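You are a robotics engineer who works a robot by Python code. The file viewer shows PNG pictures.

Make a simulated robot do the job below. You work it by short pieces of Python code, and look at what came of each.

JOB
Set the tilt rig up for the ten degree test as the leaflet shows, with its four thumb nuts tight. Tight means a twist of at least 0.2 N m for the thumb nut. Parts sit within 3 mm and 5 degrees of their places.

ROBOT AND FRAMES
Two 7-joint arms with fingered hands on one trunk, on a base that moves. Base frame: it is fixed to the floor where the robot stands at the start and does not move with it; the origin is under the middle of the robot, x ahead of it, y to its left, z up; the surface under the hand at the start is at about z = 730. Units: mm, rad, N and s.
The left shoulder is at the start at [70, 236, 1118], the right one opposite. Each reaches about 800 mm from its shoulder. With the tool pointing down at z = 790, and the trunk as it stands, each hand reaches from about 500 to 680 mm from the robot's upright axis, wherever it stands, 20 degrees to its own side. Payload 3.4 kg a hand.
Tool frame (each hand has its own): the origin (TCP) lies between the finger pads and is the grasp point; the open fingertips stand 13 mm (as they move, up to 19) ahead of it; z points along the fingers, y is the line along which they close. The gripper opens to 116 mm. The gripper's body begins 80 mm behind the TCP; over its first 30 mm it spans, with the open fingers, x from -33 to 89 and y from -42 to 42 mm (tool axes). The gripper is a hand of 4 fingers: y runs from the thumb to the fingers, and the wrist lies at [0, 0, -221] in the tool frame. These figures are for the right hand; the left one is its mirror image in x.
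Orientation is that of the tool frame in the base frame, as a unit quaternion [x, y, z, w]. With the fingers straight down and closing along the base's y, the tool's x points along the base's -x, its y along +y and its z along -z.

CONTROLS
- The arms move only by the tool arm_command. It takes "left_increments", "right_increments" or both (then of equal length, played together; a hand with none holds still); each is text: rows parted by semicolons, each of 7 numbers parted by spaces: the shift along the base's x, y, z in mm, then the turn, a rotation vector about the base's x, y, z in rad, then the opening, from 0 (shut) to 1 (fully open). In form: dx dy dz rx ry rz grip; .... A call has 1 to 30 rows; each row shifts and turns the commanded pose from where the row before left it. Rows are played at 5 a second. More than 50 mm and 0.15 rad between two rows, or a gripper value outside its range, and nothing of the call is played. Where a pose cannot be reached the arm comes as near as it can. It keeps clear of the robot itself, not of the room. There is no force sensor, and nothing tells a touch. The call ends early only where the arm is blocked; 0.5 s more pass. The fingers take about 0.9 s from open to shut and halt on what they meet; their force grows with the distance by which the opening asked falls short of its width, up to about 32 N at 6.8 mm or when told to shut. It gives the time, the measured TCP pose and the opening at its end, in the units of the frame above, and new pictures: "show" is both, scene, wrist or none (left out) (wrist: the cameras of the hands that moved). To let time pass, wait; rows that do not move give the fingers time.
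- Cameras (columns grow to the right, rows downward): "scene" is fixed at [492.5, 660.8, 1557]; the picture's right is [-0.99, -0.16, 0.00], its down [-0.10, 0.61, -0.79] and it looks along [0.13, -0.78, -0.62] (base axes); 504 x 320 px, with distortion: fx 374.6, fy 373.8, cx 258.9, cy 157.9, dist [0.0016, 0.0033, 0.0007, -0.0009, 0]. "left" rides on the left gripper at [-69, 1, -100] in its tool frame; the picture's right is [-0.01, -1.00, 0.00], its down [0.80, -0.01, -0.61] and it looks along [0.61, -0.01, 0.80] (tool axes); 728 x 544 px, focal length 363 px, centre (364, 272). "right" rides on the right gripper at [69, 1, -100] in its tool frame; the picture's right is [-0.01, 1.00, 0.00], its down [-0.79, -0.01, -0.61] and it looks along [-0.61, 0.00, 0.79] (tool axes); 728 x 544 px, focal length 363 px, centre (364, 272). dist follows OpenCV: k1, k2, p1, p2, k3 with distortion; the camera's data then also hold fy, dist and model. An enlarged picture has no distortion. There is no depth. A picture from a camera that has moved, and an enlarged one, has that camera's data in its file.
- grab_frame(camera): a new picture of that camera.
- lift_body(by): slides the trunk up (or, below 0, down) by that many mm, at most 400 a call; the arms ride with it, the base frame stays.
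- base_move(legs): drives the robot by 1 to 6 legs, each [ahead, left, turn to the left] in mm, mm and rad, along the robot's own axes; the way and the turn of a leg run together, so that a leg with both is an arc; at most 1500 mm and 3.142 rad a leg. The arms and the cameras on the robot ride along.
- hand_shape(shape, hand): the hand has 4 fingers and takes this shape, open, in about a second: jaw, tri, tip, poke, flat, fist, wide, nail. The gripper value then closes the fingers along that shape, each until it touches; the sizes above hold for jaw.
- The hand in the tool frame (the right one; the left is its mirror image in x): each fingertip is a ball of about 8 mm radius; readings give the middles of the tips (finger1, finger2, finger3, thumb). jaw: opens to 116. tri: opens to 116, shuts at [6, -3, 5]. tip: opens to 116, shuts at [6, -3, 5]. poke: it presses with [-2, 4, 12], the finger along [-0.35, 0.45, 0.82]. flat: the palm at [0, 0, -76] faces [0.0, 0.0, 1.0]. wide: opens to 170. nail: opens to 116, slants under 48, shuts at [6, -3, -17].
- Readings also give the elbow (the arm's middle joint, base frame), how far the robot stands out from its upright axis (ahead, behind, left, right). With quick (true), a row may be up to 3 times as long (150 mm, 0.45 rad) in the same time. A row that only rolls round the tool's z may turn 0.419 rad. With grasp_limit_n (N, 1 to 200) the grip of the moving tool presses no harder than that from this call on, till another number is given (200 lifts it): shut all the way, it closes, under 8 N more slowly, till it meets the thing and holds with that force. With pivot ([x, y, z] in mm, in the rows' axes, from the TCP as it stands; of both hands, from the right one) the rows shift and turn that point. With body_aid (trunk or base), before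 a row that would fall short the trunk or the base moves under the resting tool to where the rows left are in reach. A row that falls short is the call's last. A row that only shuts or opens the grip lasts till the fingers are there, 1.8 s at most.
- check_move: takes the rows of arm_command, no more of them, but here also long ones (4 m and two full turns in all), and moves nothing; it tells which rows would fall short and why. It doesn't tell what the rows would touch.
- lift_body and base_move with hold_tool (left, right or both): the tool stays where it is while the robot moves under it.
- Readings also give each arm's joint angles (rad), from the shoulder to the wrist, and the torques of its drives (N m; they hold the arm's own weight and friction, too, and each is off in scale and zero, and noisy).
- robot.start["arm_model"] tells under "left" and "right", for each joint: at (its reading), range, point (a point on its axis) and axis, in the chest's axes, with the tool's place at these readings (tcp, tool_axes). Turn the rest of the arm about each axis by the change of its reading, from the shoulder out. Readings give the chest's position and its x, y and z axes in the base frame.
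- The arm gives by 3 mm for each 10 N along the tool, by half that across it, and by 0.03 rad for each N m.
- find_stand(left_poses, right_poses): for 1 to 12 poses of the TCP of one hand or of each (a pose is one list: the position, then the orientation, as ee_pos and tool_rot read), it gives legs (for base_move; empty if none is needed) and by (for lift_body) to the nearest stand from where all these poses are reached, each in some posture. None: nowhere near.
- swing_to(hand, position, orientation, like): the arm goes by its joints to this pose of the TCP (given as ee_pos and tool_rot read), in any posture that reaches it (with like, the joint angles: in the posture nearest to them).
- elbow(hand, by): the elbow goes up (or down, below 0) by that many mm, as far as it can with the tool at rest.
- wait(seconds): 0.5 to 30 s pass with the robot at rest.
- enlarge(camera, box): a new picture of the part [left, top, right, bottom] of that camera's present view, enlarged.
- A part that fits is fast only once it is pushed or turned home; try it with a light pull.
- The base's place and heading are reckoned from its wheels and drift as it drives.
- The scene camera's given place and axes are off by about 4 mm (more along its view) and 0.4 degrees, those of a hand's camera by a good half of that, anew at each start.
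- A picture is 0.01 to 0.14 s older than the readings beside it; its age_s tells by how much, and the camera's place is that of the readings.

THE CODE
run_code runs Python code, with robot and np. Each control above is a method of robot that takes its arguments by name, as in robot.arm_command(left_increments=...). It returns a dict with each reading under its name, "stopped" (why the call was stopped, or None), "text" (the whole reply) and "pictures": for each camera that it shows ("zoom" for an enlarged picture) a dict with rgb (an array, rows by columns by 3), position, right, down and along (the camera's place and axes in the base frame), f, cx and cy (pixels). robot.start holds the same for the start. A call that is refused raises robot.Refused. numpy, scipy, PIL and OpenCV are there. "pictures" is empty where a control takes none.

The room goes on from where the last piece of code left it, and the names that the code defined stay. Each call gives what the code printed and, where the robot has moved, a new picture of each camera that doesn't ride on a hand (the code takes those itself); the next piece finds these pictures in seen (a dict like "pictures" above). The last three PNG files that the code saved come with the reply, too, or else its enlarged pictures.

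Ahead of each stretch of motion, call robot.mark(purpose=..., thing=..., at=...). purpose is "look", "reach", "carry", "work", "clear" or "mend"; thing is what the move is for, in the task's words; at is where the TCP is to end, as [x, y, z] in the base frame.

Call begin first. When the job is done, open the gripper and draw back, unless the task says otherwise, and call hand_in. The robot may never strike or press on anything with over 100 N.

Request:
begin()

```text
The code runs in /workdir/runs/start0.
clock: 0.0
left_ee_pos: [403.8, -78.2, 1033.2]
left_tool_rot: [0.0, 1.0, 0.002, -0.001]
left_finger_gap: 115.8
left_shape: jaw
left_fingertips: [[-19.6, 65.3, 4.6], [19.2, 66.2, 5.3], [19.6, -66.1, 5.3], [-19.2, -66.8, 5.9]]
left_joint angles: [1.674, -0.017, -1.248, 1.414, -1.517, 1.902, -0.113]
left_joint torques: [12.49, 0.49, 5.59, -0.35, -0.02, 0.04, 0.03]
left_elbow: [341.5, 204.7, 1156.0]
right_ee_pos: [328.7, -410.6, 985.6]
right_tool_rot: [0.001, 1.0, 0.0, -0.002]
right_finger_gap: 115.9
right_shape: jaw
right_fingertips: [[18.7, 66.0, 5.9], [-18.8, 66.2, 4.9], [-18.8, -66.3, 5.3], [19.0, -66.2, 4.6]]
right_joint angles: [0.548, 2.046, -0.456, 2.166, 1.981, -1.463, -1.229]
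right_joint torques: [3.25, 7.32, 5.3, -1.98, 0.02, 0.04, 0.05]
right_elbow: [31.2, -486.8, 1229.8]
trunk travel left (down, up): [-625.0, 315.0]
robot x, y, heading: [-0.2, -4.1, -0.0]
stands out: [500.0, 263.0, 293.0, 559.0]
chest position: [2.5, -2.0, 1118.3]
chest axes: [[1.0, 0.0, -0.0021], [0.0, 1.0, 0.0018], [0.0021, -0.0018, 1.0]]
at 0 s; pictures: scene
```

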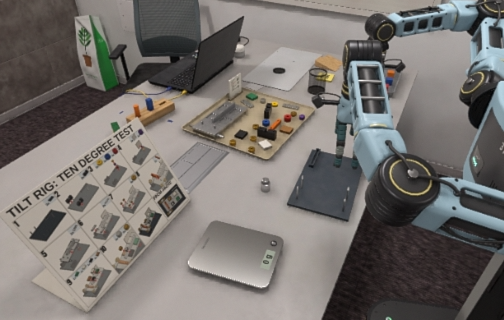

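```python
from PIL import Image
import cv2
print(robot.start.keys())
def save(p,name,scale=1):
    im=Image.fromarray(np.asarray(p['rgb']).astype('uint8'))
    if scale!=1: im=im.resize((int(im.width*scale),int(im.height*scale)),Image.LANCZOS)
    im.save(name)
r=robot.enlarge(camera='scene',box=[0,110,200,320]); save(r['pictures']['zoom'],'a.png'); print({k:(v if k!='rgb' else v.shape) for k,v in r['pictures']['zoom'].items()})
r=robot.enlarge(camera='scene',box=[175,70,325,170]); save(r['pictures']['zoom'],'b.png')
r=robot.enlarge(camera='scene',box=[250,135,380,230]); save(r['pictures']['zoom'],'c.png')
print(robot.start['arm_model'])
```

```text
dict_keys(['stopped', 'text', 'clock', 'left_ee_pos', 'left_tool_rot', 'left_finger_gap', 'left_shape', 'left_fingertips', 'left_joint angles', 'left_joint torques', 'left_elbow', 'right_ee_pos', 'right_tool_rot', 'right_finger_gap', 'right_shape', 'right_fingertips', 'right_joint angles', 'right_joint torques', 'right_elbow', 'trunk travel left (down, up)', 'robot x, y, heading', 'stands out', 'chest position', 'chest axes', 'pictures', 'arm_model'])
{'position': array([ 492.5,  660.8, 1557. ]), 'right': array([-0.9869, -0.1612,  0.    ]), 'down': array([-0.0994,  0.6086, -0.7872]), 'along': array([ 0.1269, -0.7769, -0.6167]), 'f': 568.6, 'cx': 394.6, 'cy': 72.7, 'age_s': 0.026, 'rgb': (319, 504, 3)}
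{'left': {'at': [1.67307, -0.0171, -1.24808, 1.41424, -1.51687, 1.90189, -0.11397], 'range': [[-1.15192, 2.96706], [-0.40143, 2.56563], [-2.56563, 2.56563], [0.03491, 2.51327], [-2.86234, 2.86234], [-2.00713, 2.00713], [-3.00197, 3.00197]], 'point': [[67.7, 171.2, -0.1], [67.7, 238.1, -0.2], [149.3, 236.7, 8.4], [338.3, 206.3, 37.3], [377.0, 118.9, 70.7], [399.0, -74.8, 138.4], [399.1, -75.0, 83.4]], 'axis': [[0.0, -1.0, 0.0018], [-0.1042, 0.0018, 0.9946], [-0.9944, 0.0168, -0.1042], [0.0934, -0.3188, -0.9432], [-0.1065, 0.9387, -0.3278], [0.9935, 0.1138, 0.0028], [-0.0031, 0.0025, 1.0]], 'slides': [False, False, False, False, False, False, False], 'tcp': [399.7, -75.4, -83.0], 'tool_axes': [[-1.0, -0.0001, -0.0031], [-0.0001, 1.0, -0.0025], [0.0031, -0.0025, -1.0]]}, 'right': {'at': [0.54821, 2.0457, -0.45623, 2.16578, 1.9813, -1.46241, -1.22924], 'range': [[-1.15192, 2.96706], [-0.40143, 2.56563], [-2.56563, 2.56563], [0.03491, 2.51327], [-2.86234, 2.86234], [-2.00713, 2.00713], [-3.00197, 3.00197]], 'point': [[67.7, -167.2, 0.5], [67.7, -234.1, 0.7], [48.1, -307.0, 32.8], [30.1, -482.9, 111.6], [131.1, -475.1, 112.7], [324.5, -406.7, 90.6], [324.7, -406.8, 35.6]], 'axis': [[0.0, -1.0, 0.0018], [-0.8523, -0.0009, -0.523], [-0.2391, -0.8887, 0.3913], [-0.0421, 0.4121, 0.9102], [0.9374, 0.3314, -0.1067], [0.3337, -0.9427, 0.0038], [0.0027, -0.0031, -1.0]], 'slides': [False, False, False, False, False, False, False], 'tcp': [325.1, -407.3, -130.8], 'tool_axes': [[-1.0, 0.0013, -0.0027], [0.0013, 1.0, -0.0031], [0.0027, -0.0031, -1.0]]}}
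at 0 s; pictures: a.png, b.png, c.png
```

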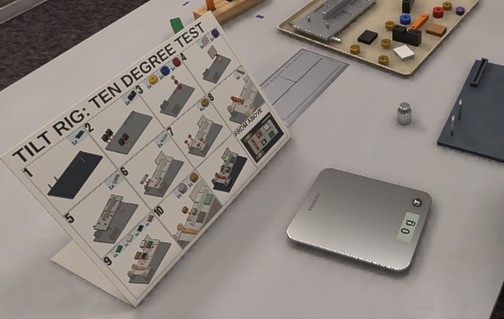

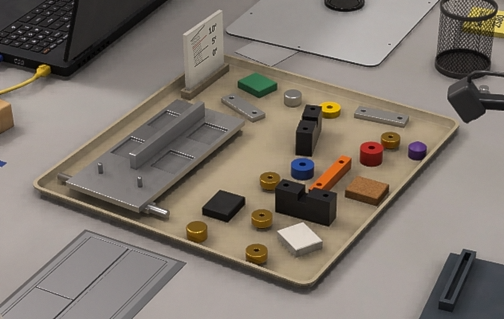

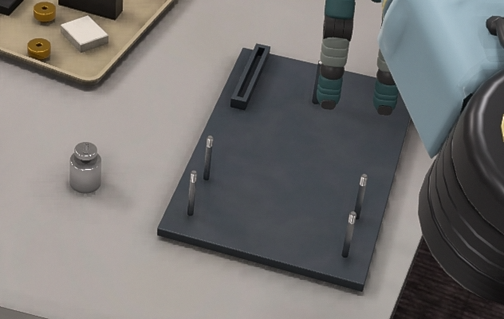

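```python
def zoom(cam,box,name=None,scale=1):
    r=robot.enlarge(camera=cam,box=[int(b) for b in box]); p=r['pictures']['zoom']
    if name: save(p,name,scale)
    return p
z1=zoom('scene',[20,180,104,234],'a.png',2)
z2=zoom('scene',[80,130,164,184],'b.png',2)
z3=zoom('scene',[120,170,204,224],'c.png',2)
print(z1['f'],z1['rgb'].shape)
```

```text
2206.8 (319, 504, 3)
at 0 s; pictures: a.png, b.png, c.png
```

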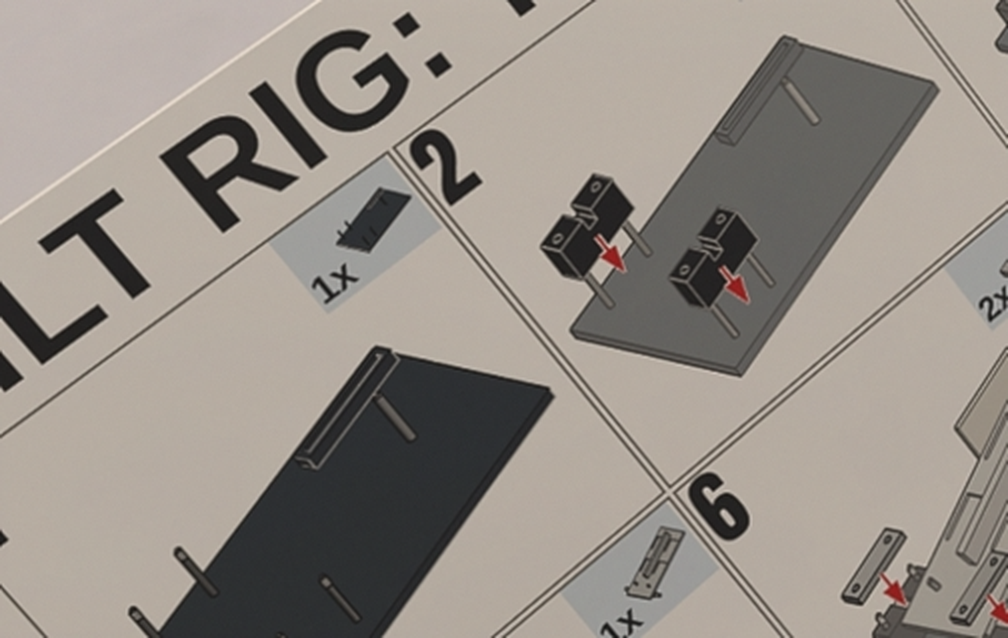

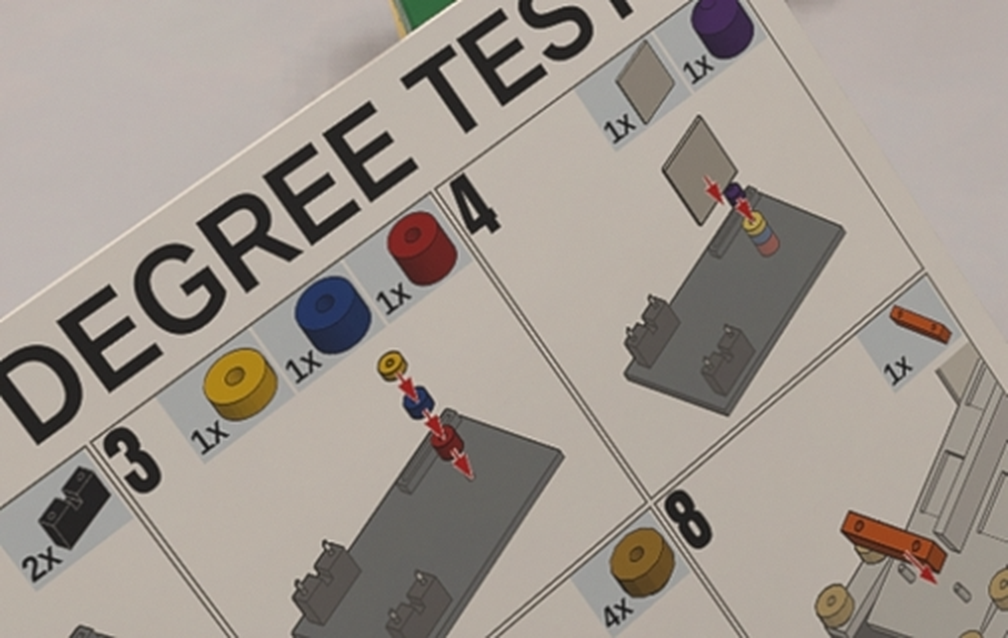

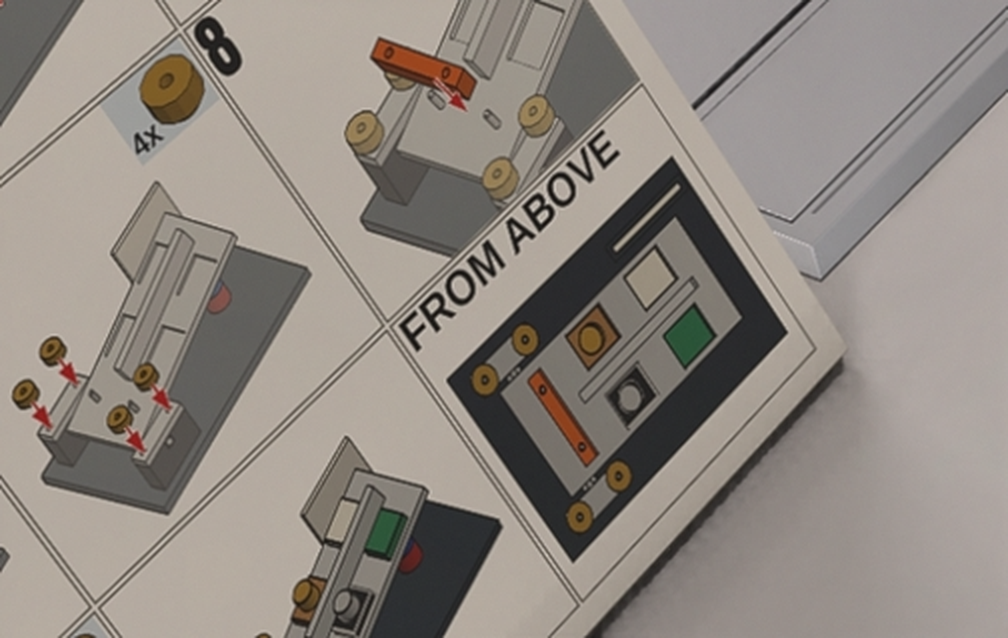

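```python
def ray(p,u,v):
    d=np.array(p['right'])*(u-p['cx'])/p['f']+np.array(p['down'])*(v-p['cy'])/p.get('fy',p['f'])+np.array(p['along'])
    return np.array(p['position'],float),d
def hit(p,u,v,z):
    o,d=ray(p,u,v); return o+d*(z-o[2])/d[2]
def proj(p,X):
    X=np.asarray(X,float)-np.array(p['position'])
    w=X@np.array(p['along'])
    return np.stack([p['cx']+p['f']*(X@np.array(p['right']))/w,p['cy']+p.get('fy',p['f'])*(X@np.array(p['down']))/w],-1)
def mosaic(cam,box,base):
    # ideal picture, 6x
    l,t,r_,b=box; S=6
    out=np.zeros(((b-t)*S,(r_-l)*S,3),np.uint8)
    W=base['rgb'].shape[1]//6; H=base['rgb'].shape[0]//6
    xs=list(range(l,r_-W,W-6))+[r_-W]; ys=list(range(t,b-H,H-6))+[b-H]
    U,V=np.meshgrid(l+(np.arange(out.shape[1])+.5)/S,t+(np.arange(out.shape[0])+.5)/S)
    xn=(U-base['cx'])/base['f']; yn=(V-base['cy'])/base['f']
    for x in xs:
        for y in ys:
            p=zoom(cam,[max(x,0),max(y,0),max(x,0)+W,max(y,0)+H])
            mu=(p['cx']+p['f']*xn).astype('f4'); mv=(p['cy']+p['f']*yn).astype('f4')
            m=(mu>=0)&(mu<p['rgb'].shape[1]-1)&(mv>=0)&(mv<p['rgb'].shape[0]-1)
            w=cv2.remap(np.asarray(p['rgb']).astype('uint8'),mu,mv,cv2.INTER_CUBIC)
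            out[m]=w[m]
    q=dict(base); q['rgb']=out; q['f']=base['f']*S; q['cx']=(base['cx']-l)*S-.5; q['cy']=(base['cy']-t)*S-.5; q.pop('fy',None)
    return q
sc0=robot.start['pictures']['scene']; print({k:v for k,v in sc0.items() if k!='rgb'})
M=mosaic('scene',[0,110,200,320],sc0); save(M,'a.png')
src=np.float32([[0,213],[138,116],[191,202],[89,312]]); src=(src-[0,110])*6
src[0]=[-20,620]
Hm=cv2.getPerspectiveTransform(src.astype('f4'),np.float32([[50,50],[1650,50],[1650,1150],[50,1150]]))
LF=cv2.warpPerspective(M['rgb'],Hm,(1700,1200),flags=cv2.INTER_CUBIC); Image.fromarray(LF).save('b.png')
```

```text
{'position': array([ 492.5,  660.8, 1557. ]), 'right': array([-0.9869, -0.1612,  0.    ]), 'down': array([-0.0994,  0.6086, -0.7872]), 'along': array([ 0.1269, -0.7769, -0.6167]), 'f': 374.6, 'cx': 258.9, 'cy': 157.9, 'fy': 373.8, 'dist': array([ 0.0016,  0.0033,  0.0007, -0.0009,  0.    ]), 'model': 'radial', 'age_s': 0.026}
at 0 s; pictures: a.png, b.png
```

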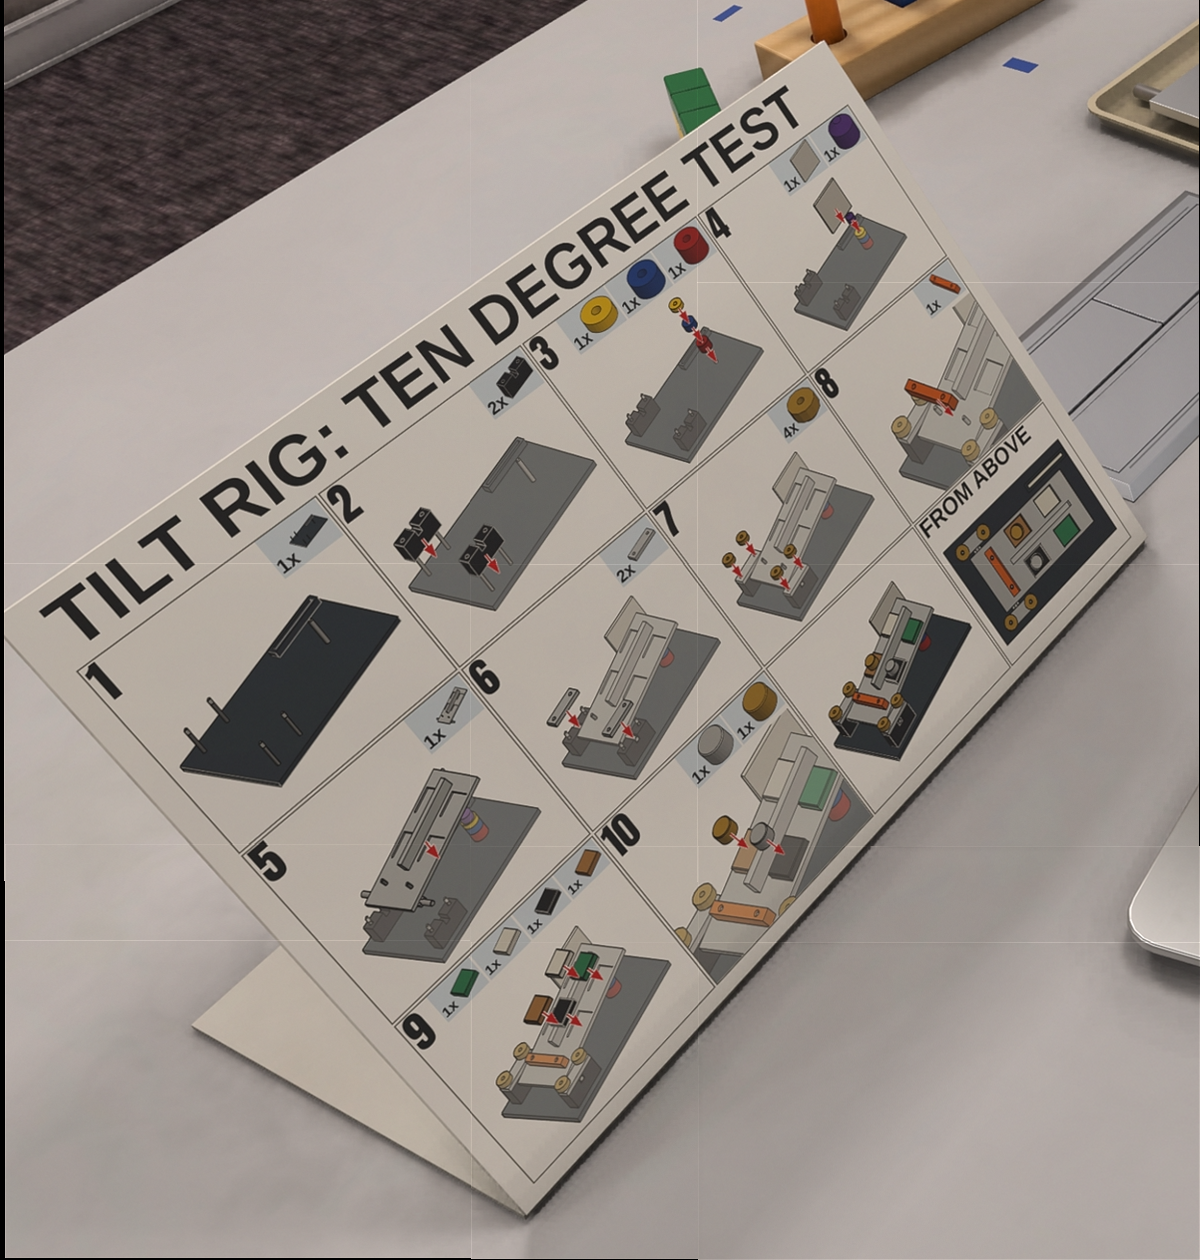

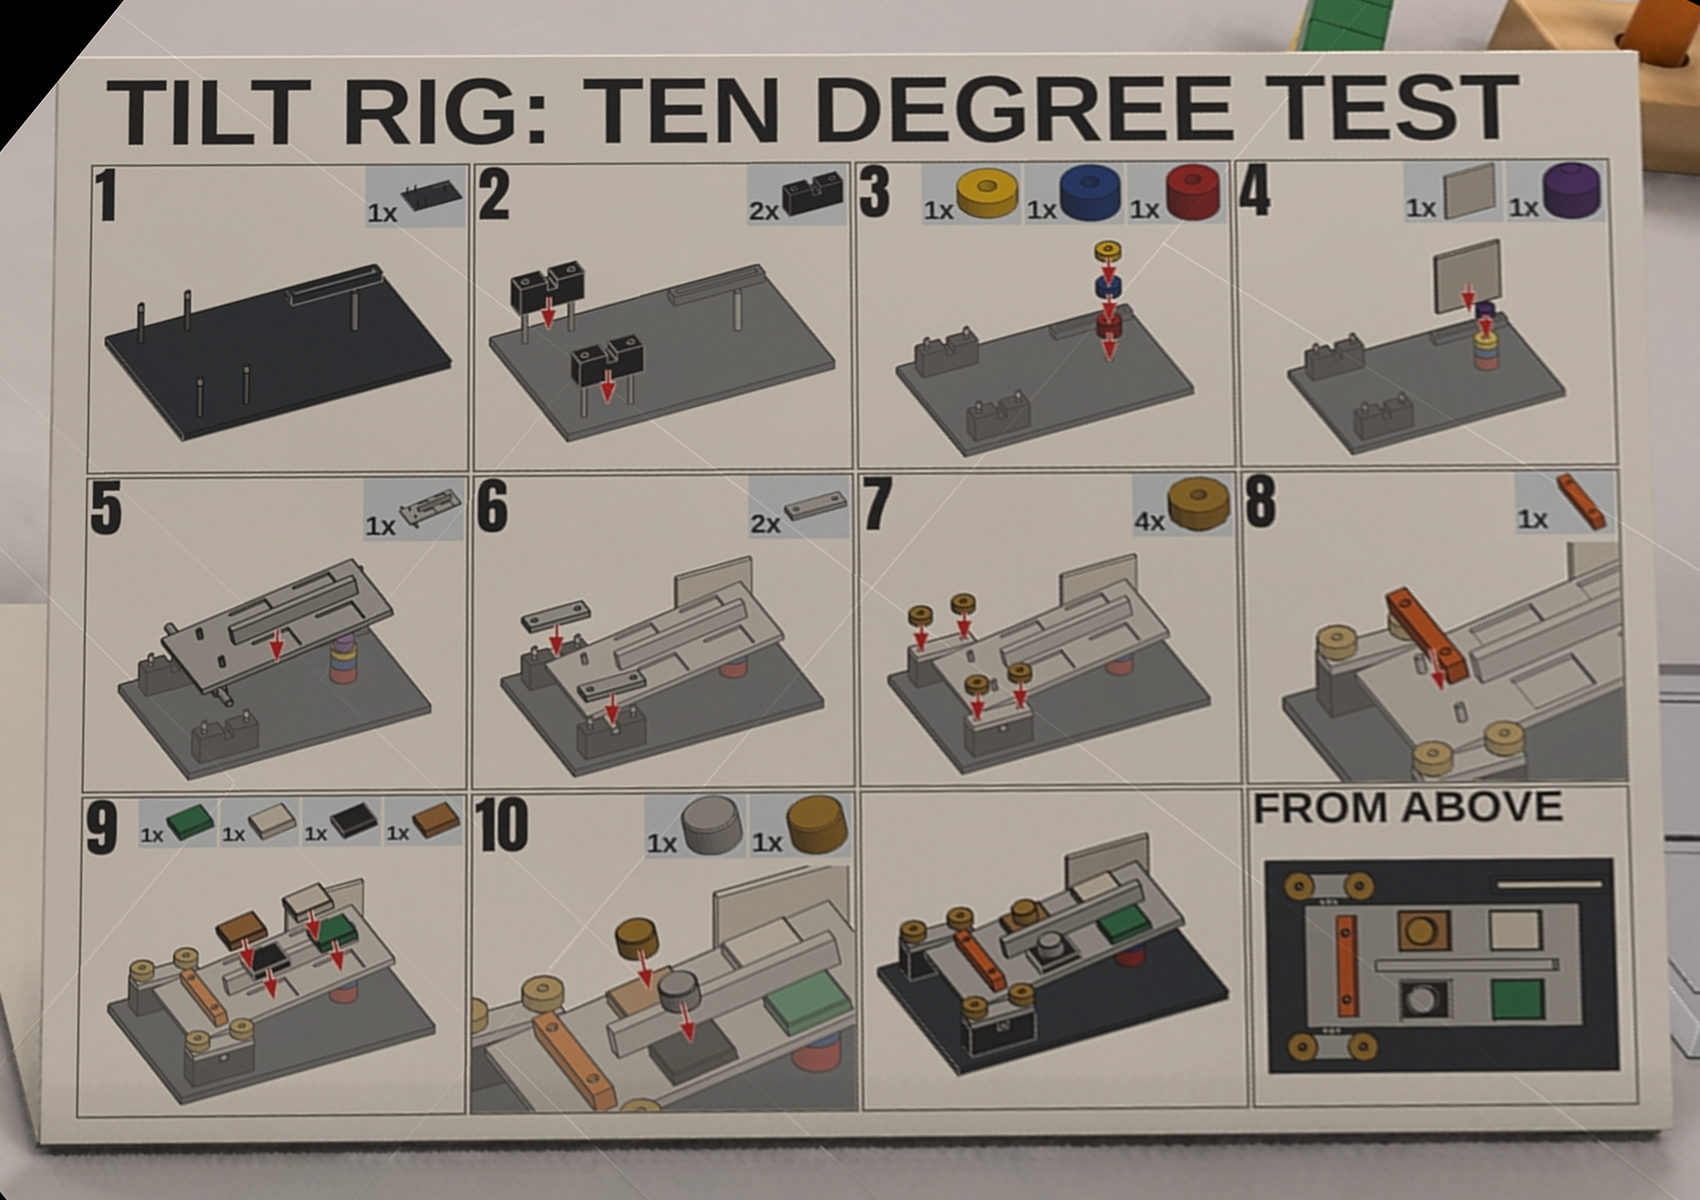

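```python
MT=mosaic('scene',[170,60,380,230],sc0); save(MT,'a.png')
L0=robot.grab_frame(camera='left')['pictures']['left']; save(L0,'b.png',1.5)
R0=robot.grab_frame(camera='right')['pictures']['right']; save(R0,'c.png',1.5)
for p in (L0,R0): print({k:v for k,v in p.items() if k!='rgb'})
```

```text
{'position': array([ 473. ,  -77.8, 1132. ]), 'right': array([ 9.e-03, -1.e+00, -8.e-04]), 'down': array([-0.7938, -0.0076,  0.6081]), 'along': array([-0.6081, -0.0049, -0.7939]), 'f': 362.6, 'cx': 364.0, 'cy': 272.0, 'age_s': 0.041}
{'position': array([ 260.8, -410.5, 1085.1]), 'right': array([0.009 , 0.9999, 0.0011]), 'down': array([ 0.7951, -0.0079,  0.6064]), 'along': array([ 0.6064, -0.0046, -0.7952]), 'f': 362.6, 'cx': 364.0, 'cy': 272.0, 'age_s': 0.04}
at 0 s; pictures: a.png, b.png, c.png
```

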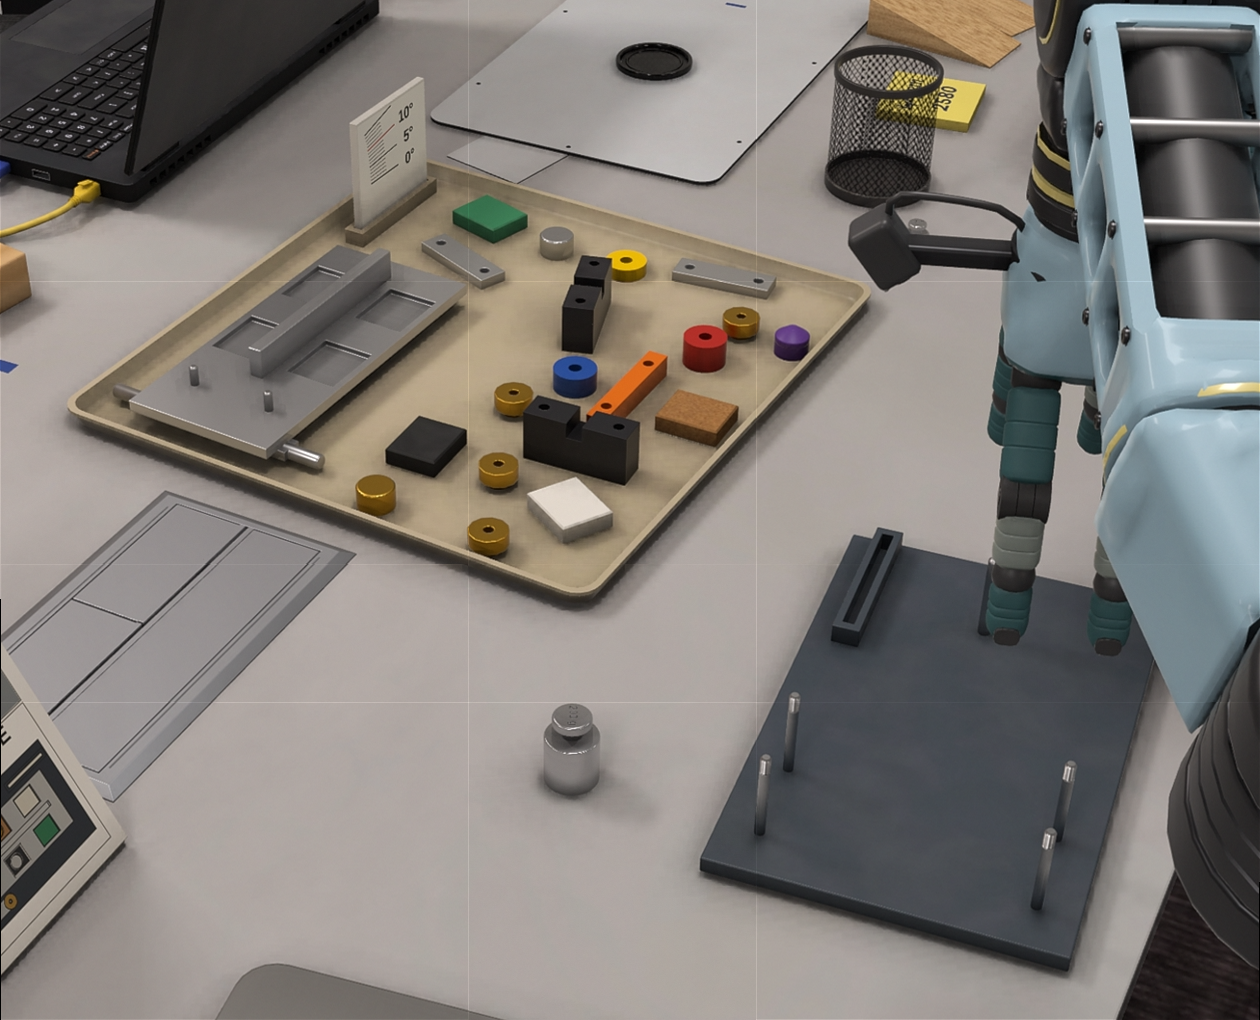

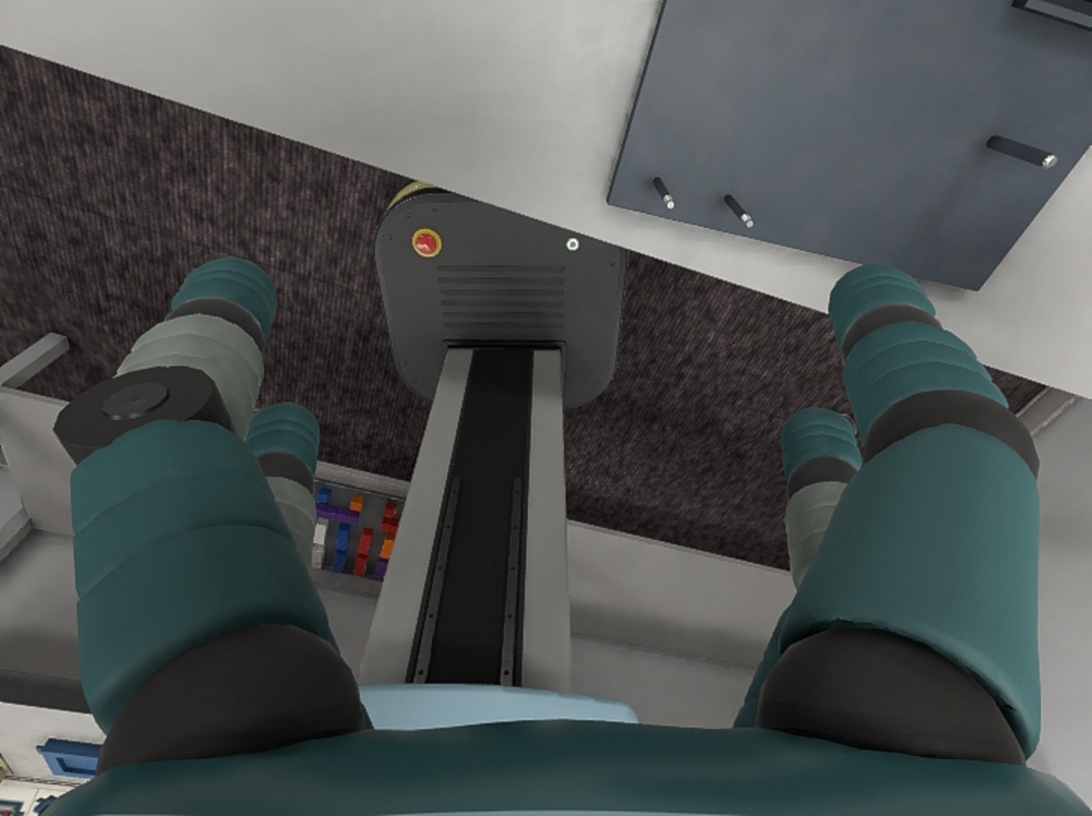

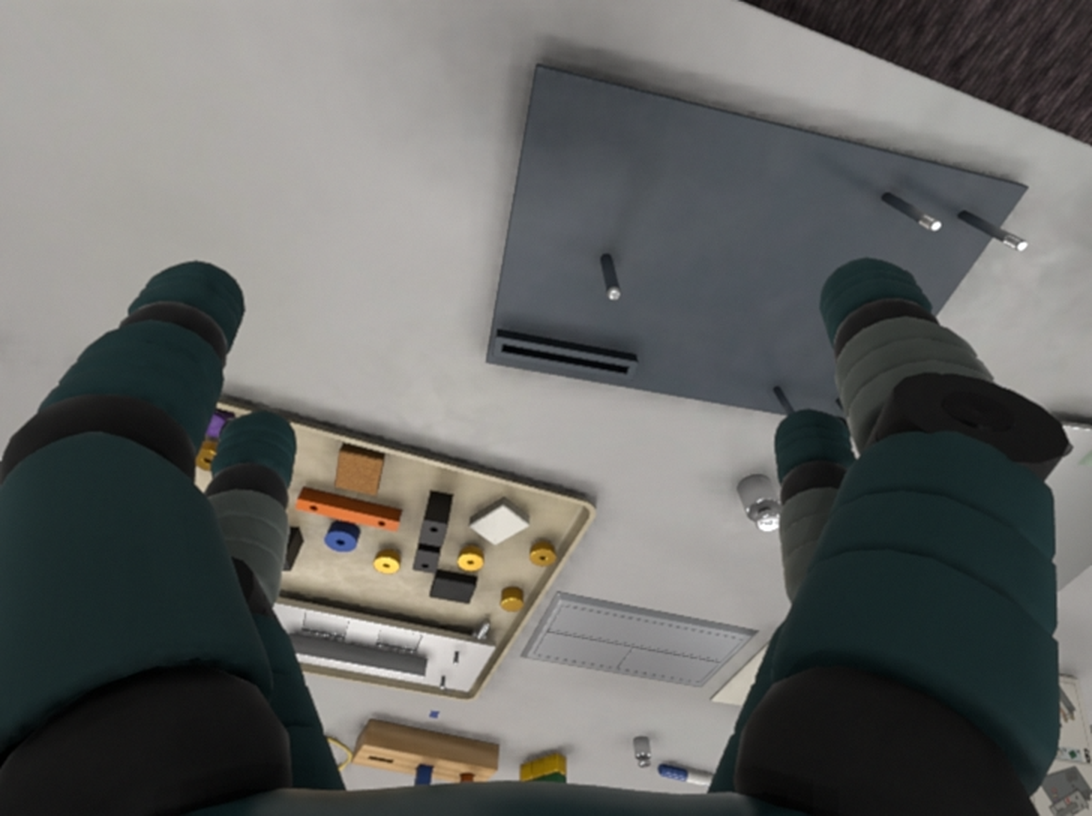

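```python
from PIL import ImageDraw
def mosaicS(cam,box,S=4):
    base=robot.grab_frame(camera=cam)['pictures'][cam]
    l,t,r_,b=[int(x) for x in box]
    Hh,Ww=base['rgb'].shape[:2]
    W=Ww//S; H=Hh//S
    out=np.zeros(((b-t)*S,(r_-l)*S,3),np.uint8)
    xs=list(range(l-1,r_-W+1,W-4))+[r_-W+1]; ys=list(range(t-1,b-H+1,H-4))+[b-H+1]
    U,V=np.meshgrid(l+(np.arange(out.shape[1])+.5)/S,t+(np.arange(out.shape[0])+.5)/S)
    xn=(U-base['cx'])/base['f']; yn=(V-base['cy'])/base['f']
    done=set()
    for x in xs:
        for y in ys:
            x=min(max(x,0),Ww-W); y=min(max(y,0),Hh-H)
            if (x,y) in done: continue
            done.add((x,y))
            p=zoom(cam,[x,y,x+W,y+H])
            mu=(p['cx']+p['f']*xn-.5).astype('f4'); mv=(p['cy']+p['f']*yn-.5).astype('f4')
            m=(mu>=1)&(mu<p['rgb'].shape[1]-2)&(mv>=1)&(mv<p['rgb'].shape[0]-2)
            w=cv2.remap(np.asarray(p['rgb']).astype('uint8'),mu,mv,cv2.INTER_CUBIC)
            out[m]=w[m]
    q=dict(base); q['rgb']=out; q['f']=base['f']*S; q['cx']=(base['cx']-l)*S-.5; q['cy']=(base['cy']-t)*S-.5; q.pop('fy',None)
    return q
MR=mosaicS('right',[310,30,700,300],4); save(MR,'a.png')
MR2=mosaicS('right',[120,250,420,480],5); save(MR2,'b.png')
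ML=mosaicS('left',[390,0,728,210],4); save(ML,'c.png')
```

```text
at 0 s; pictures: a.png, b.png, c.png
```

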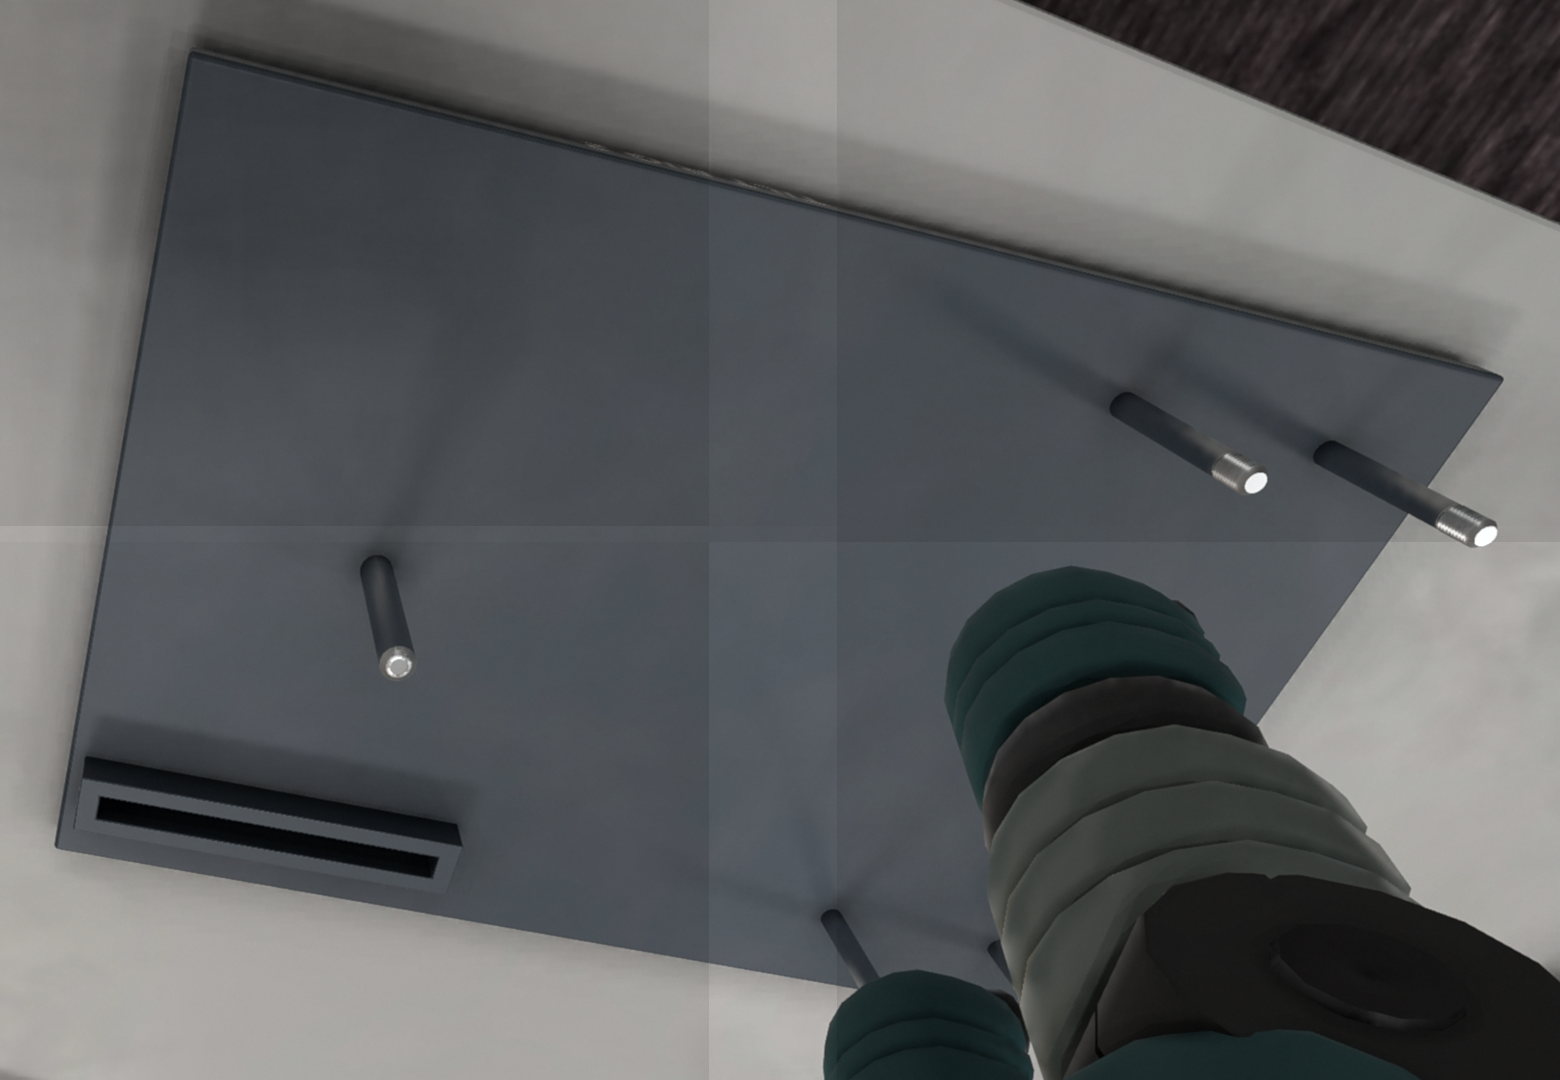

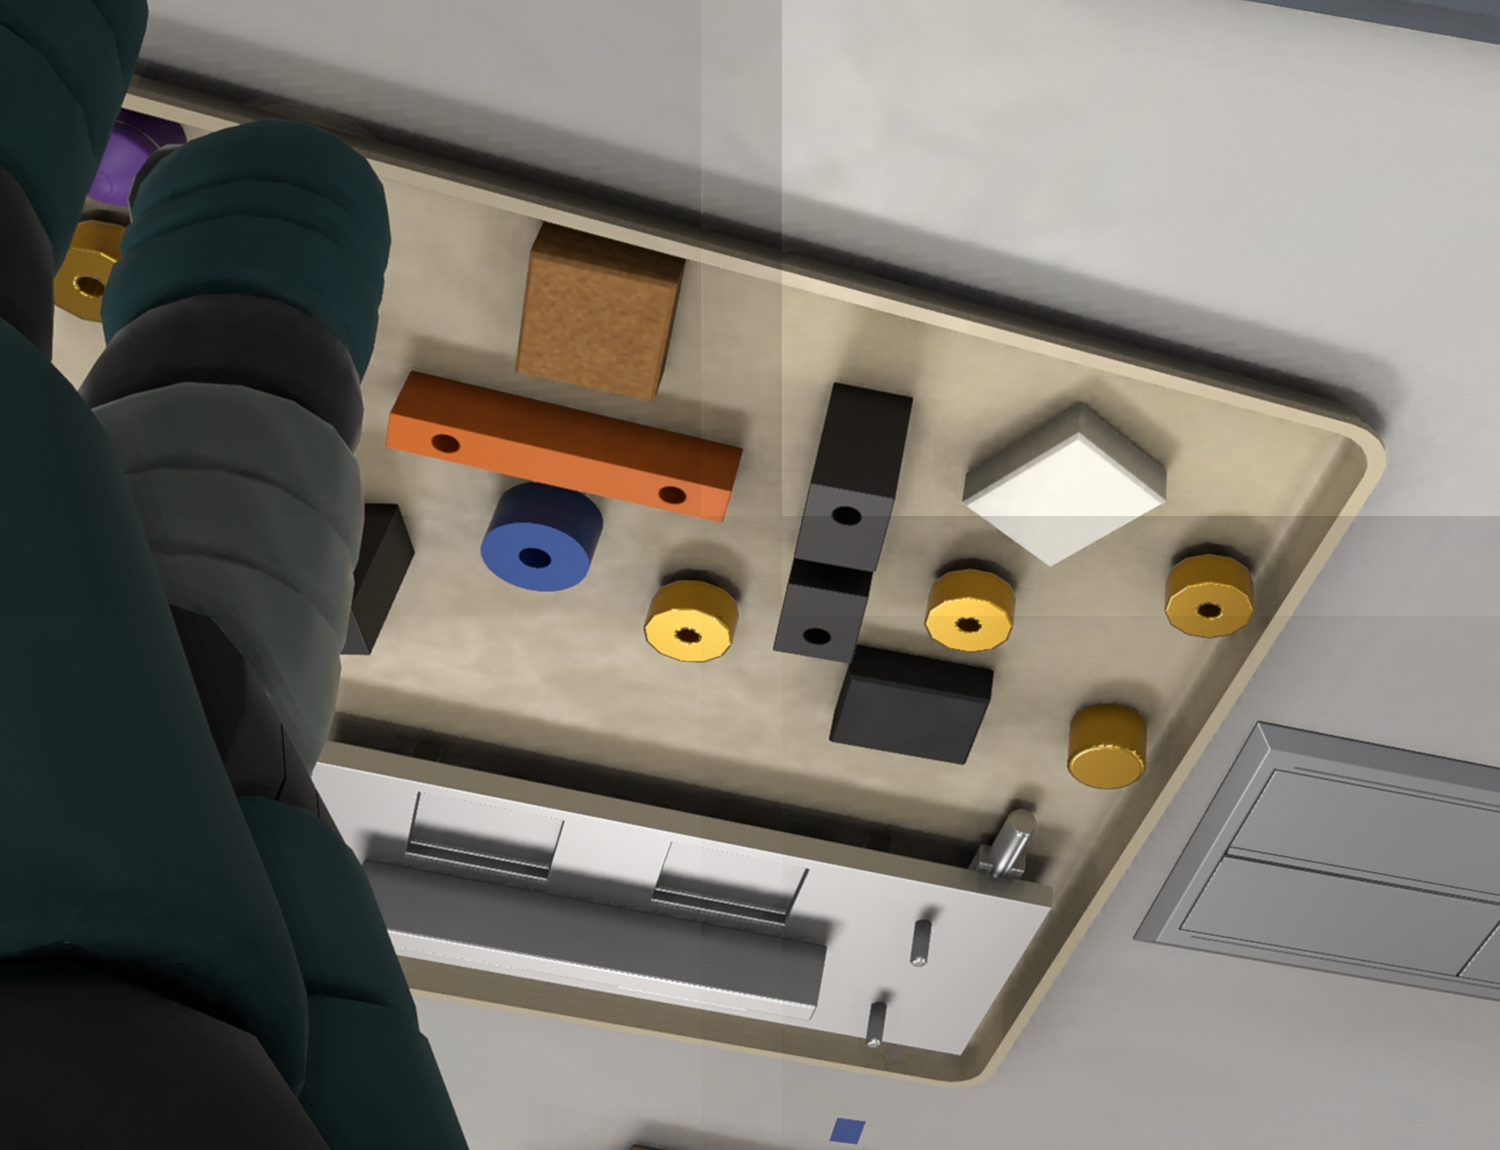

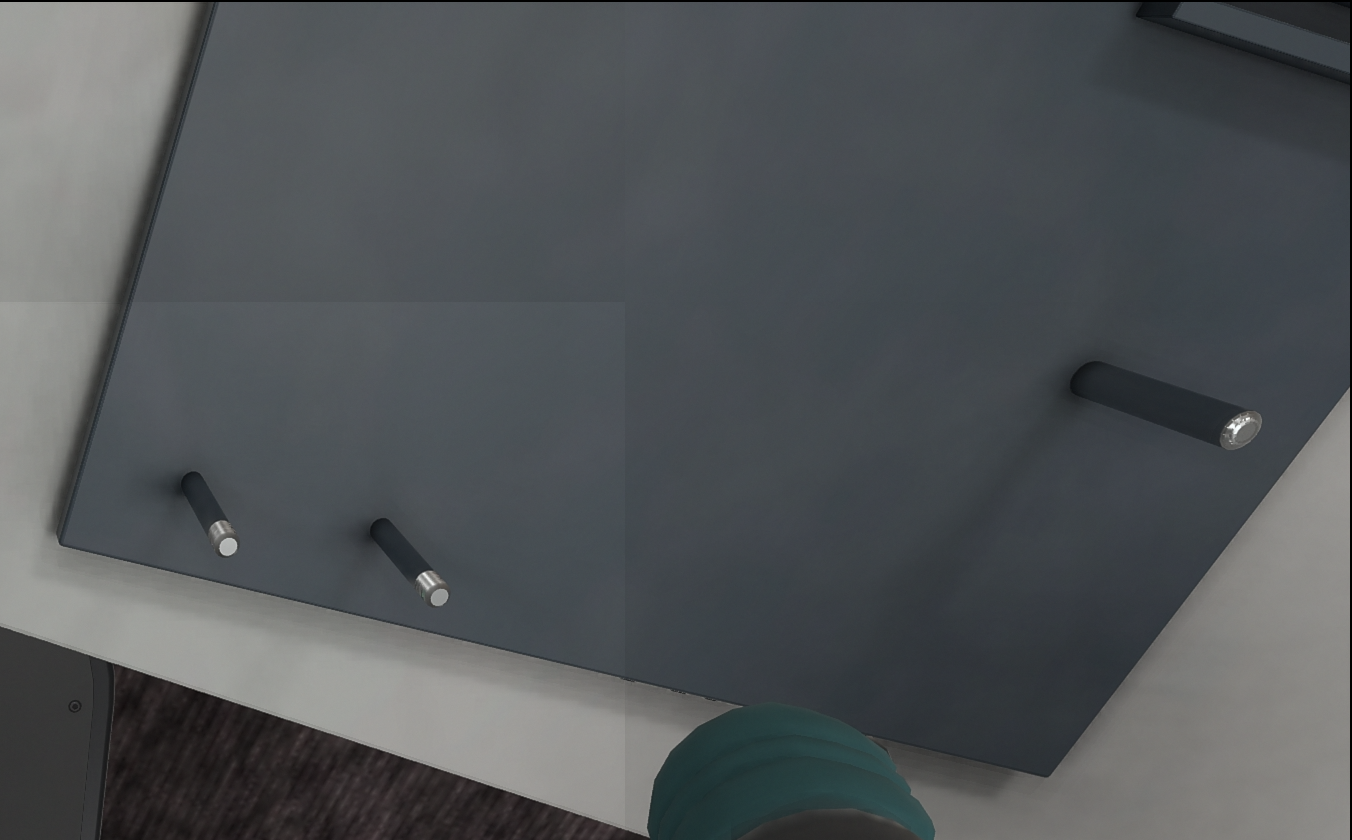

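```python
np.set_printoptions(precision=2,suppress=True,linewidth=160)
def tri(obs):
    A=np.zeros((3,3)); b=np.zeros(3); L=[]
    for p,u,v in obs:
        o,d=ray(p,u,v); d=d/np.linalg.norm(d); P=np.eye(3)-np.outer(d,d); A+=P; b+=P@o; L.append((o,P))
    X=np.linalg.solve(A,b)
    return X,[round(float(np.linalg.norm(P@(X-o))),2) for o,P in L]
OBS={
'A':[(MT,1049,832),(MR,1486,536),(ML,228,547)],
'B':[(MT,1070,765),(MR,1256,483),(ML,439,597)],
'post':[(MR,398,665),(ML,1243,430)],
'P1':[(MT,1069,958),(MR,1503,378),(ML,62,545)],
'P2':[(MR,190,55),(ML,1048,776)],
'P3':[(MT,855,536),(MR,56,846)],
'blue':[(MT,575,368),(MR2,535,558)],
'n1':[(MT,513,392),(MR2,688,635)],
'n2':[(MT,498,463),(MR2,968,625)],
'n3':[(MT,488,530),(MR2,1209,610)],
'n4':[(MT,741,315),(MR2,89,286)],
'brass':[(MT,375,487),(MR2,1106,766)],
'b1a':[(MT,618,426),(MR2,846,516)],
'b1b':[(MT,544,407),(MR2,817,636)],
'oa':[(MT,648,363),(MR2,445,443)],
'ob':[(MT,606,406),(MR2,672,495)],
'pin1':[(MT,268,393),(MR2,919,961)],
'pin2':[(MT,193,367),(MR2,874,1042)],
}
for k,o in OBS.items():
    print(k,*tri(o), tri(o[1:])[0] if len(o)==3 else '')
```

```text
A [ 372.06 -152.12  795.62] [1.94, 1.07, 2.17] [ 371.77 -153.47  798.46]
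B [ 360.93 -203.    794.93] [1.9, 0.97, 2.07] [ 360.74 -204.04  797.57]
post [ 398.46 -371.28  795.56] [1.21, 1.21] 
P1 [ 355.85 -120.51  743.16] [1.58, 1.02, 1.94] [ 355.74 -121.9   746.11]
P2 [ 291.42 -415.29  741.  ] [0.45, 0.45] 
P3 [ 478.15 -455.64  738.14] [3.32, 3.32] 
blue [ 672.78 -607.09  746.67] [5.17, 5.17] 
n1 [ 708.56 -570.11  747.15] [4.81, 4.81] 
n2 [ 704.09 -486.48  747.79] [4.57, 4.57] 
n3 [ 697.88 -415.24  747.86] [4.42, 4.42] 
n4 [ 568.98 -696.05  744.38] [4.7, 4.7] 
brass [ 775.14 -448.71  748.34] [5.13, 5.13] 
b1a [ 631.3  -509.69  767.98] [4.29, 4.29] 
b1b [ 680.69 -523.99  768.4 ] [4.85, 4.85] 
oa [ 625.08 -620.35  746.66] [4.75, 4.75] 
ob [ 645.87 -562.88  747.35] [4.78, 4.78] 
pin1 [ 858.92 -514.73  767.3 ] [5.63, 5.63] 
pin2 [ 915.   -536.89  767.46] [5.65, 5.65]
at 0 s; pictures: none, as the robot has not moved
```

```python
from scipy.spatial.transform import Rotation as Rot
from scipy.optimize import least_squares
CAL={'scene':np.zeros(6),'left':np.zeros(6),'right':np.zeros(6)}
for p in (MT,M): p['cam']='scene'
for p in (MR,MR2,R0): p['cam']='right'
for p in (ML,L0): p['cam']='left'
def corr(p,c=None):
    c=CAL[p['cam']] if c is None else c
    Rm=np.stack([p['right'],p['down'],p['along']],1); 
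    u,s,vt=np.linalg.svd(Rm); Rm=u@vt
    R2=Rm@Rot.from_rotvec(c[3:6]).as_matrix()
    q=dict(p); q['position']=np.array(p['position'])+Rm@c[:3]; q['right'],q['down'],q['along']=R2.T
    return q
def bundle(OBS,verbose=True):
    names=list(OBS); X0=np.array([tri([(corr(p),u,v) for p,u,v in OBS[n]])[0] for n in names])
    cams=list(CAL); sig={'scene':[3,3,6,.007,.007,.007],'left':[1.5,1.5,2,.004,.004,.004],'right':[1.5,1.5,2,.004,.004,.004]}
    def f(x):
        C={c:x[6*i:6*i+6] for i,c in enumerate(cams)}; X=x[18:].reshape(-1,3); r=[]; cache={}
        for n,Xi in zip(names,X):
            for p,u,v in OBS[n]:
                if id(p) not in cache: cache[id(p)]=corr(p,C[p['cam']])
                q=cache[id(p)]; dist=np.linalg.norm(Xi-q['position'])
                r+=list((proj(q,Xi)-[u,v])*dist/q['f']/0.5)
        for c in cams: r+=list(C[c]/sig[c])
        return np.array(r)
    s=least_squares(f,np.r_[np.concatenate([CAL[c] for c in cams]),X0.ravel()],x_scale='jac')
    for i,c in enumerate(cams): CAL[c]=s.x[6*i:6*i+6]
    if verbose: print({c:np.r_[CAL[c][:3],CAL[c][3:]*1000] for c in cams},'rms',np.sqrt(np.mean(s.fun**2)))
    return dict(zip(names,s.x[18:].reshape(-1,3)))
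PT=bundle(OBS)
for k,v in PT.items(): print(k,v)
q=corr(MT)
for n,(u,v,z) in dict(C=(765,758,795),D=(794,696,795),P4=(701,859,740),red=(705,337,752),yel=(626,259,742),purple=(792,330,750),steel=(556,235,745),b2a=(580,300,766),b2b=(592,264,766),
  s1a=(441,246,739),s1b=(484,270,739),s2a=(690,267,739),s2b=(757,281,739),green=(490,213,742),cork=(697,409,742),black=(427,440,742),white=(570,503,742),cardtl=(352,122,815),cardtr=(422,79,815),
  ribn=(256,350,775),ribf=(386,252,775),tA=(131,403,752),tB=(267,446,752),tC=(468,283,752),tD=(340,245,752),tr1=(68,408,742),tr2=(590,600,742),tr3=(872,288,742),wt=(572,780,730),cup=(880,180,730),e1=(1120,1020,730),e2=(1172,872,730)).items():
    print(n,hit(q,u,v,z))
print('edge',hit(corr(L0),0,45/1.5,730),hit(corr(L0),1092/1.5,398/1.5,730))
print('base',[hit(corr(L0),u/1.5,v/1.5,250) for u,v in [(376,250),(626,255),(415,180)]])
```

```text
{'scene': array([ 1.13, -1.1 , -4.51,  4.85, -0.2 ,  1.6 ]), 'left': array([ 0.65,  0.4 , -1.4 , -1.36,  1.41,  1.7 ]), 'right': array([ 0.64, -0.67,  1.91,  2.21, -1.32, -0.91])} rms 0.30454527380789886
A [ 371.14 -155.2   797.96]
B [ 360.02 -205.89  797.78]
post [ 397.48 -372.1   797.16]
P1 [ 355.06 -123.54  745.68]
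P2 [ 291.3  -415.46  744.39]
P3 [ 475.21 -455.67  745.23]
blue [ 669.92 -606.95  752.03]
n1 [ 705.81 -570.55  751.97]
n2 [ 701.38 -487.62  752.21]
n3 [ 695.25 -417.01  751.87]
n4 [ 565.81 -693.35  751.58]
brass [ 772.82 -450.47  752.03]
b1a [ 628.35 -510.15  773.04]
b1b [ 677.95 -524.69  773.04]
oa [ 622.03 -619.47  752.66]
ob [ 642.9  -562.86  752.79]
pin1 [ 857.05 -516.42  770.72]
pin2 [ 913.41 -538.69  770.68]
C [ 511.68 -189.97  795.  ]
D [ 500.55 -240.56  795.  ]
P4 [ 539.55 -168.71  740.  ]
red [ 587.64 -659.97  752.  ]
yel [ 656.87 -775.57  742.  ]
purple [ 529.54 -681.91  750.  ]
steel [ 712.12 -797.6   745.  ]
b2a [ 676.08 -671.91  766.  ]
b2b [ 674.86 -722.52  766.  ]
s1a [ 795.41 -778.4   739.  ]
s1b [ 757.63 -748.5   739.  ]
s2a [ 609.82 -776.57  739.  ]
s2b [ 559.83 -764.08  739.  ]
green [ 767.42 -828.72  742.  ]
cork [ 584.93 -585.05  742.  ]
black [ 754.16 -520.89  742.  ]
white [ 652.18 -466.27  742.  ]
cardtl [ 867.86 -817.01  815.  ]
cardtr [ 831.35 -896.86  815.  ]
ribn [ 875.92 -559.16  775.  ]
ribf [ 818.77 -700.65  775.  ]
tA [ 951.4  -518.12  752.  ]
tB [ 850.54 -483.54  752.  ]
tC [ 761.37 -706.22  752.  ]
tD [ 863.74 -745.39  752.  ]
tr1 [ 996.52 -520.29  742.  ]
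tr2 [ 626.06 -371.13  742.  ]
tr3 [ 477.36 -761.96  742.  ]
wt [ 615.45 -228.03  730.  ]
cup [ 478.1  -952.07  730.  ]
e1 [ 329.26 -101.69  730.  ]
e2 [ 298.34 -208.17  730.  ]
edge [443.83 257.9  730.  ] [ 179.11 -585.88  730.  ]
base [array([126.31, 201.9 , 250.  ]), array([ 120.97, -217.43,  250.  ]), array([238.72, 121.21, 250.  ])]
at 0 s; pictures: none, as the robot has not moved
```

```python
AM=robot.start['arm_model']
def rotm(a,t):
    K=np.array([[0,-a[2],a[1]],[a[2],0,-a[0]],[-a[1],a[0],0]]); return np.eye(3)+np.sin(t)*K+(1-np.cos(t))*K@K
for h in AM:
    for k in ('at','range','point','axis','tcp','tool_axes'): AM[h][k]=np.array(AM[h][k],float)
    AM[h]['axis']/=np.linalg.norm(AM[h]['axis'],axis=1)[:,None]
def fk(h,q,full=False):
    m=AM[h]; R=np.eye(3); t=np.zeros(3); P=[];A=[]
    for i in range(7):
        P.append(R@m['point'][i]+t); A.append(R@m['axis'][i])
        Ri=rotm(m['axis'][i],q[i]-m['at'][i]); t=t+R@(m['point'][i]-Ri@m['point'][i]); R=R@Ri
    x=R@m['tcp']+t; Rt=R@m['tool_axes'].T
    return (x,Rt,np.array(P),np.array(A)) if full else (x,Rt)
def ik(h,x,Rt,q0,it=80,marg=0.03):
    q=np.array(q0,float); lo=AM[h]['range'][:,0]+marg; hi=AM[h]['range'][:,1]-marg
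    for _ in range(it):
        xc,Rc,P,A=fk(h,q,True); e=np.r_[(x-xc)/300,Rot.from_matrix(Rt@Rc.T).as_rotvec()]
        if np.linalg.norm(e)<1e-4: break
        J=np.vstack([np.cross(A,xc-P).T/300,A.T])
        for k in range(3):
            dq=J.T@np.linalg.solve(J@J.T+1e-4*np.eye(6),e)
            blk=((q<=lo+1e-6)&(dq<0))|((q>=hi-1e-6)&(dq>0))
            if not blk.any(): break
            J[:,blk]=0
        dq*=min(1,0.3/np.abs(dq).max()); q=np.clip(q+dq,lo,hi)
    return q,np.linalg.norm(e)
x,Rt,P,A=fk('right',np.zeros(7),True); print(x,Rt,P,A,sep='\n')
S=mosaicS('scene',[330,0,504,320],3); save(S,'a.png')
S=mosaicS('left',[0,0,728,544],2); save(S,'b.png')
for nm,pp in dict(card=[850,-857,800],rib=[847,-630,770],A=[371,-155,800]).items():
    print(nm,robot.find_stand(right_poses=[pp+[0,1,0,0]])['text'])
print(robot.find_stand(right_poses=[p+[0,1,0,0] for p in ([850,-857,800],[847,-630,770],[371,-155,800],[511,-192,800],[530,-682,750],[397,-372,800])])['text'])
```

```text
[  69.4  -235.31 -797.67]
[[ 0.  1.  0.]
 [ 1. -0. -0.]
 [-0.  0. -1.]]
[[  67.7  -167.2     0.5 ]
 [  67.74 -234.1     0.69]
 [  67.94 -234.24  -81.34]
 [  97.   -234.56 -272.73]
 [  68.48 -234.69 -369.94]
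 [  68.83 -235.02 -576.27]
 [  69.02 -235.07 -631.27]]
[[ 0. -1.  0.]
 [-1.  0. -0.]
 [ 0. -0. -1.]
 [-0. -1.  0.]
 [ 0. -0. -1.]
 [-0. -1.  0.]
 [ 0. -0. -1.]]
card legs: None
by: None
rib legs: [[225.0, -225.0, 0.0], [0.0, 0.0, 0.524]]
by: -100.0
A legs: []
by: 100.0
legs: None
by: None
at 0 s; pictures: scene, a.png, b.png
```

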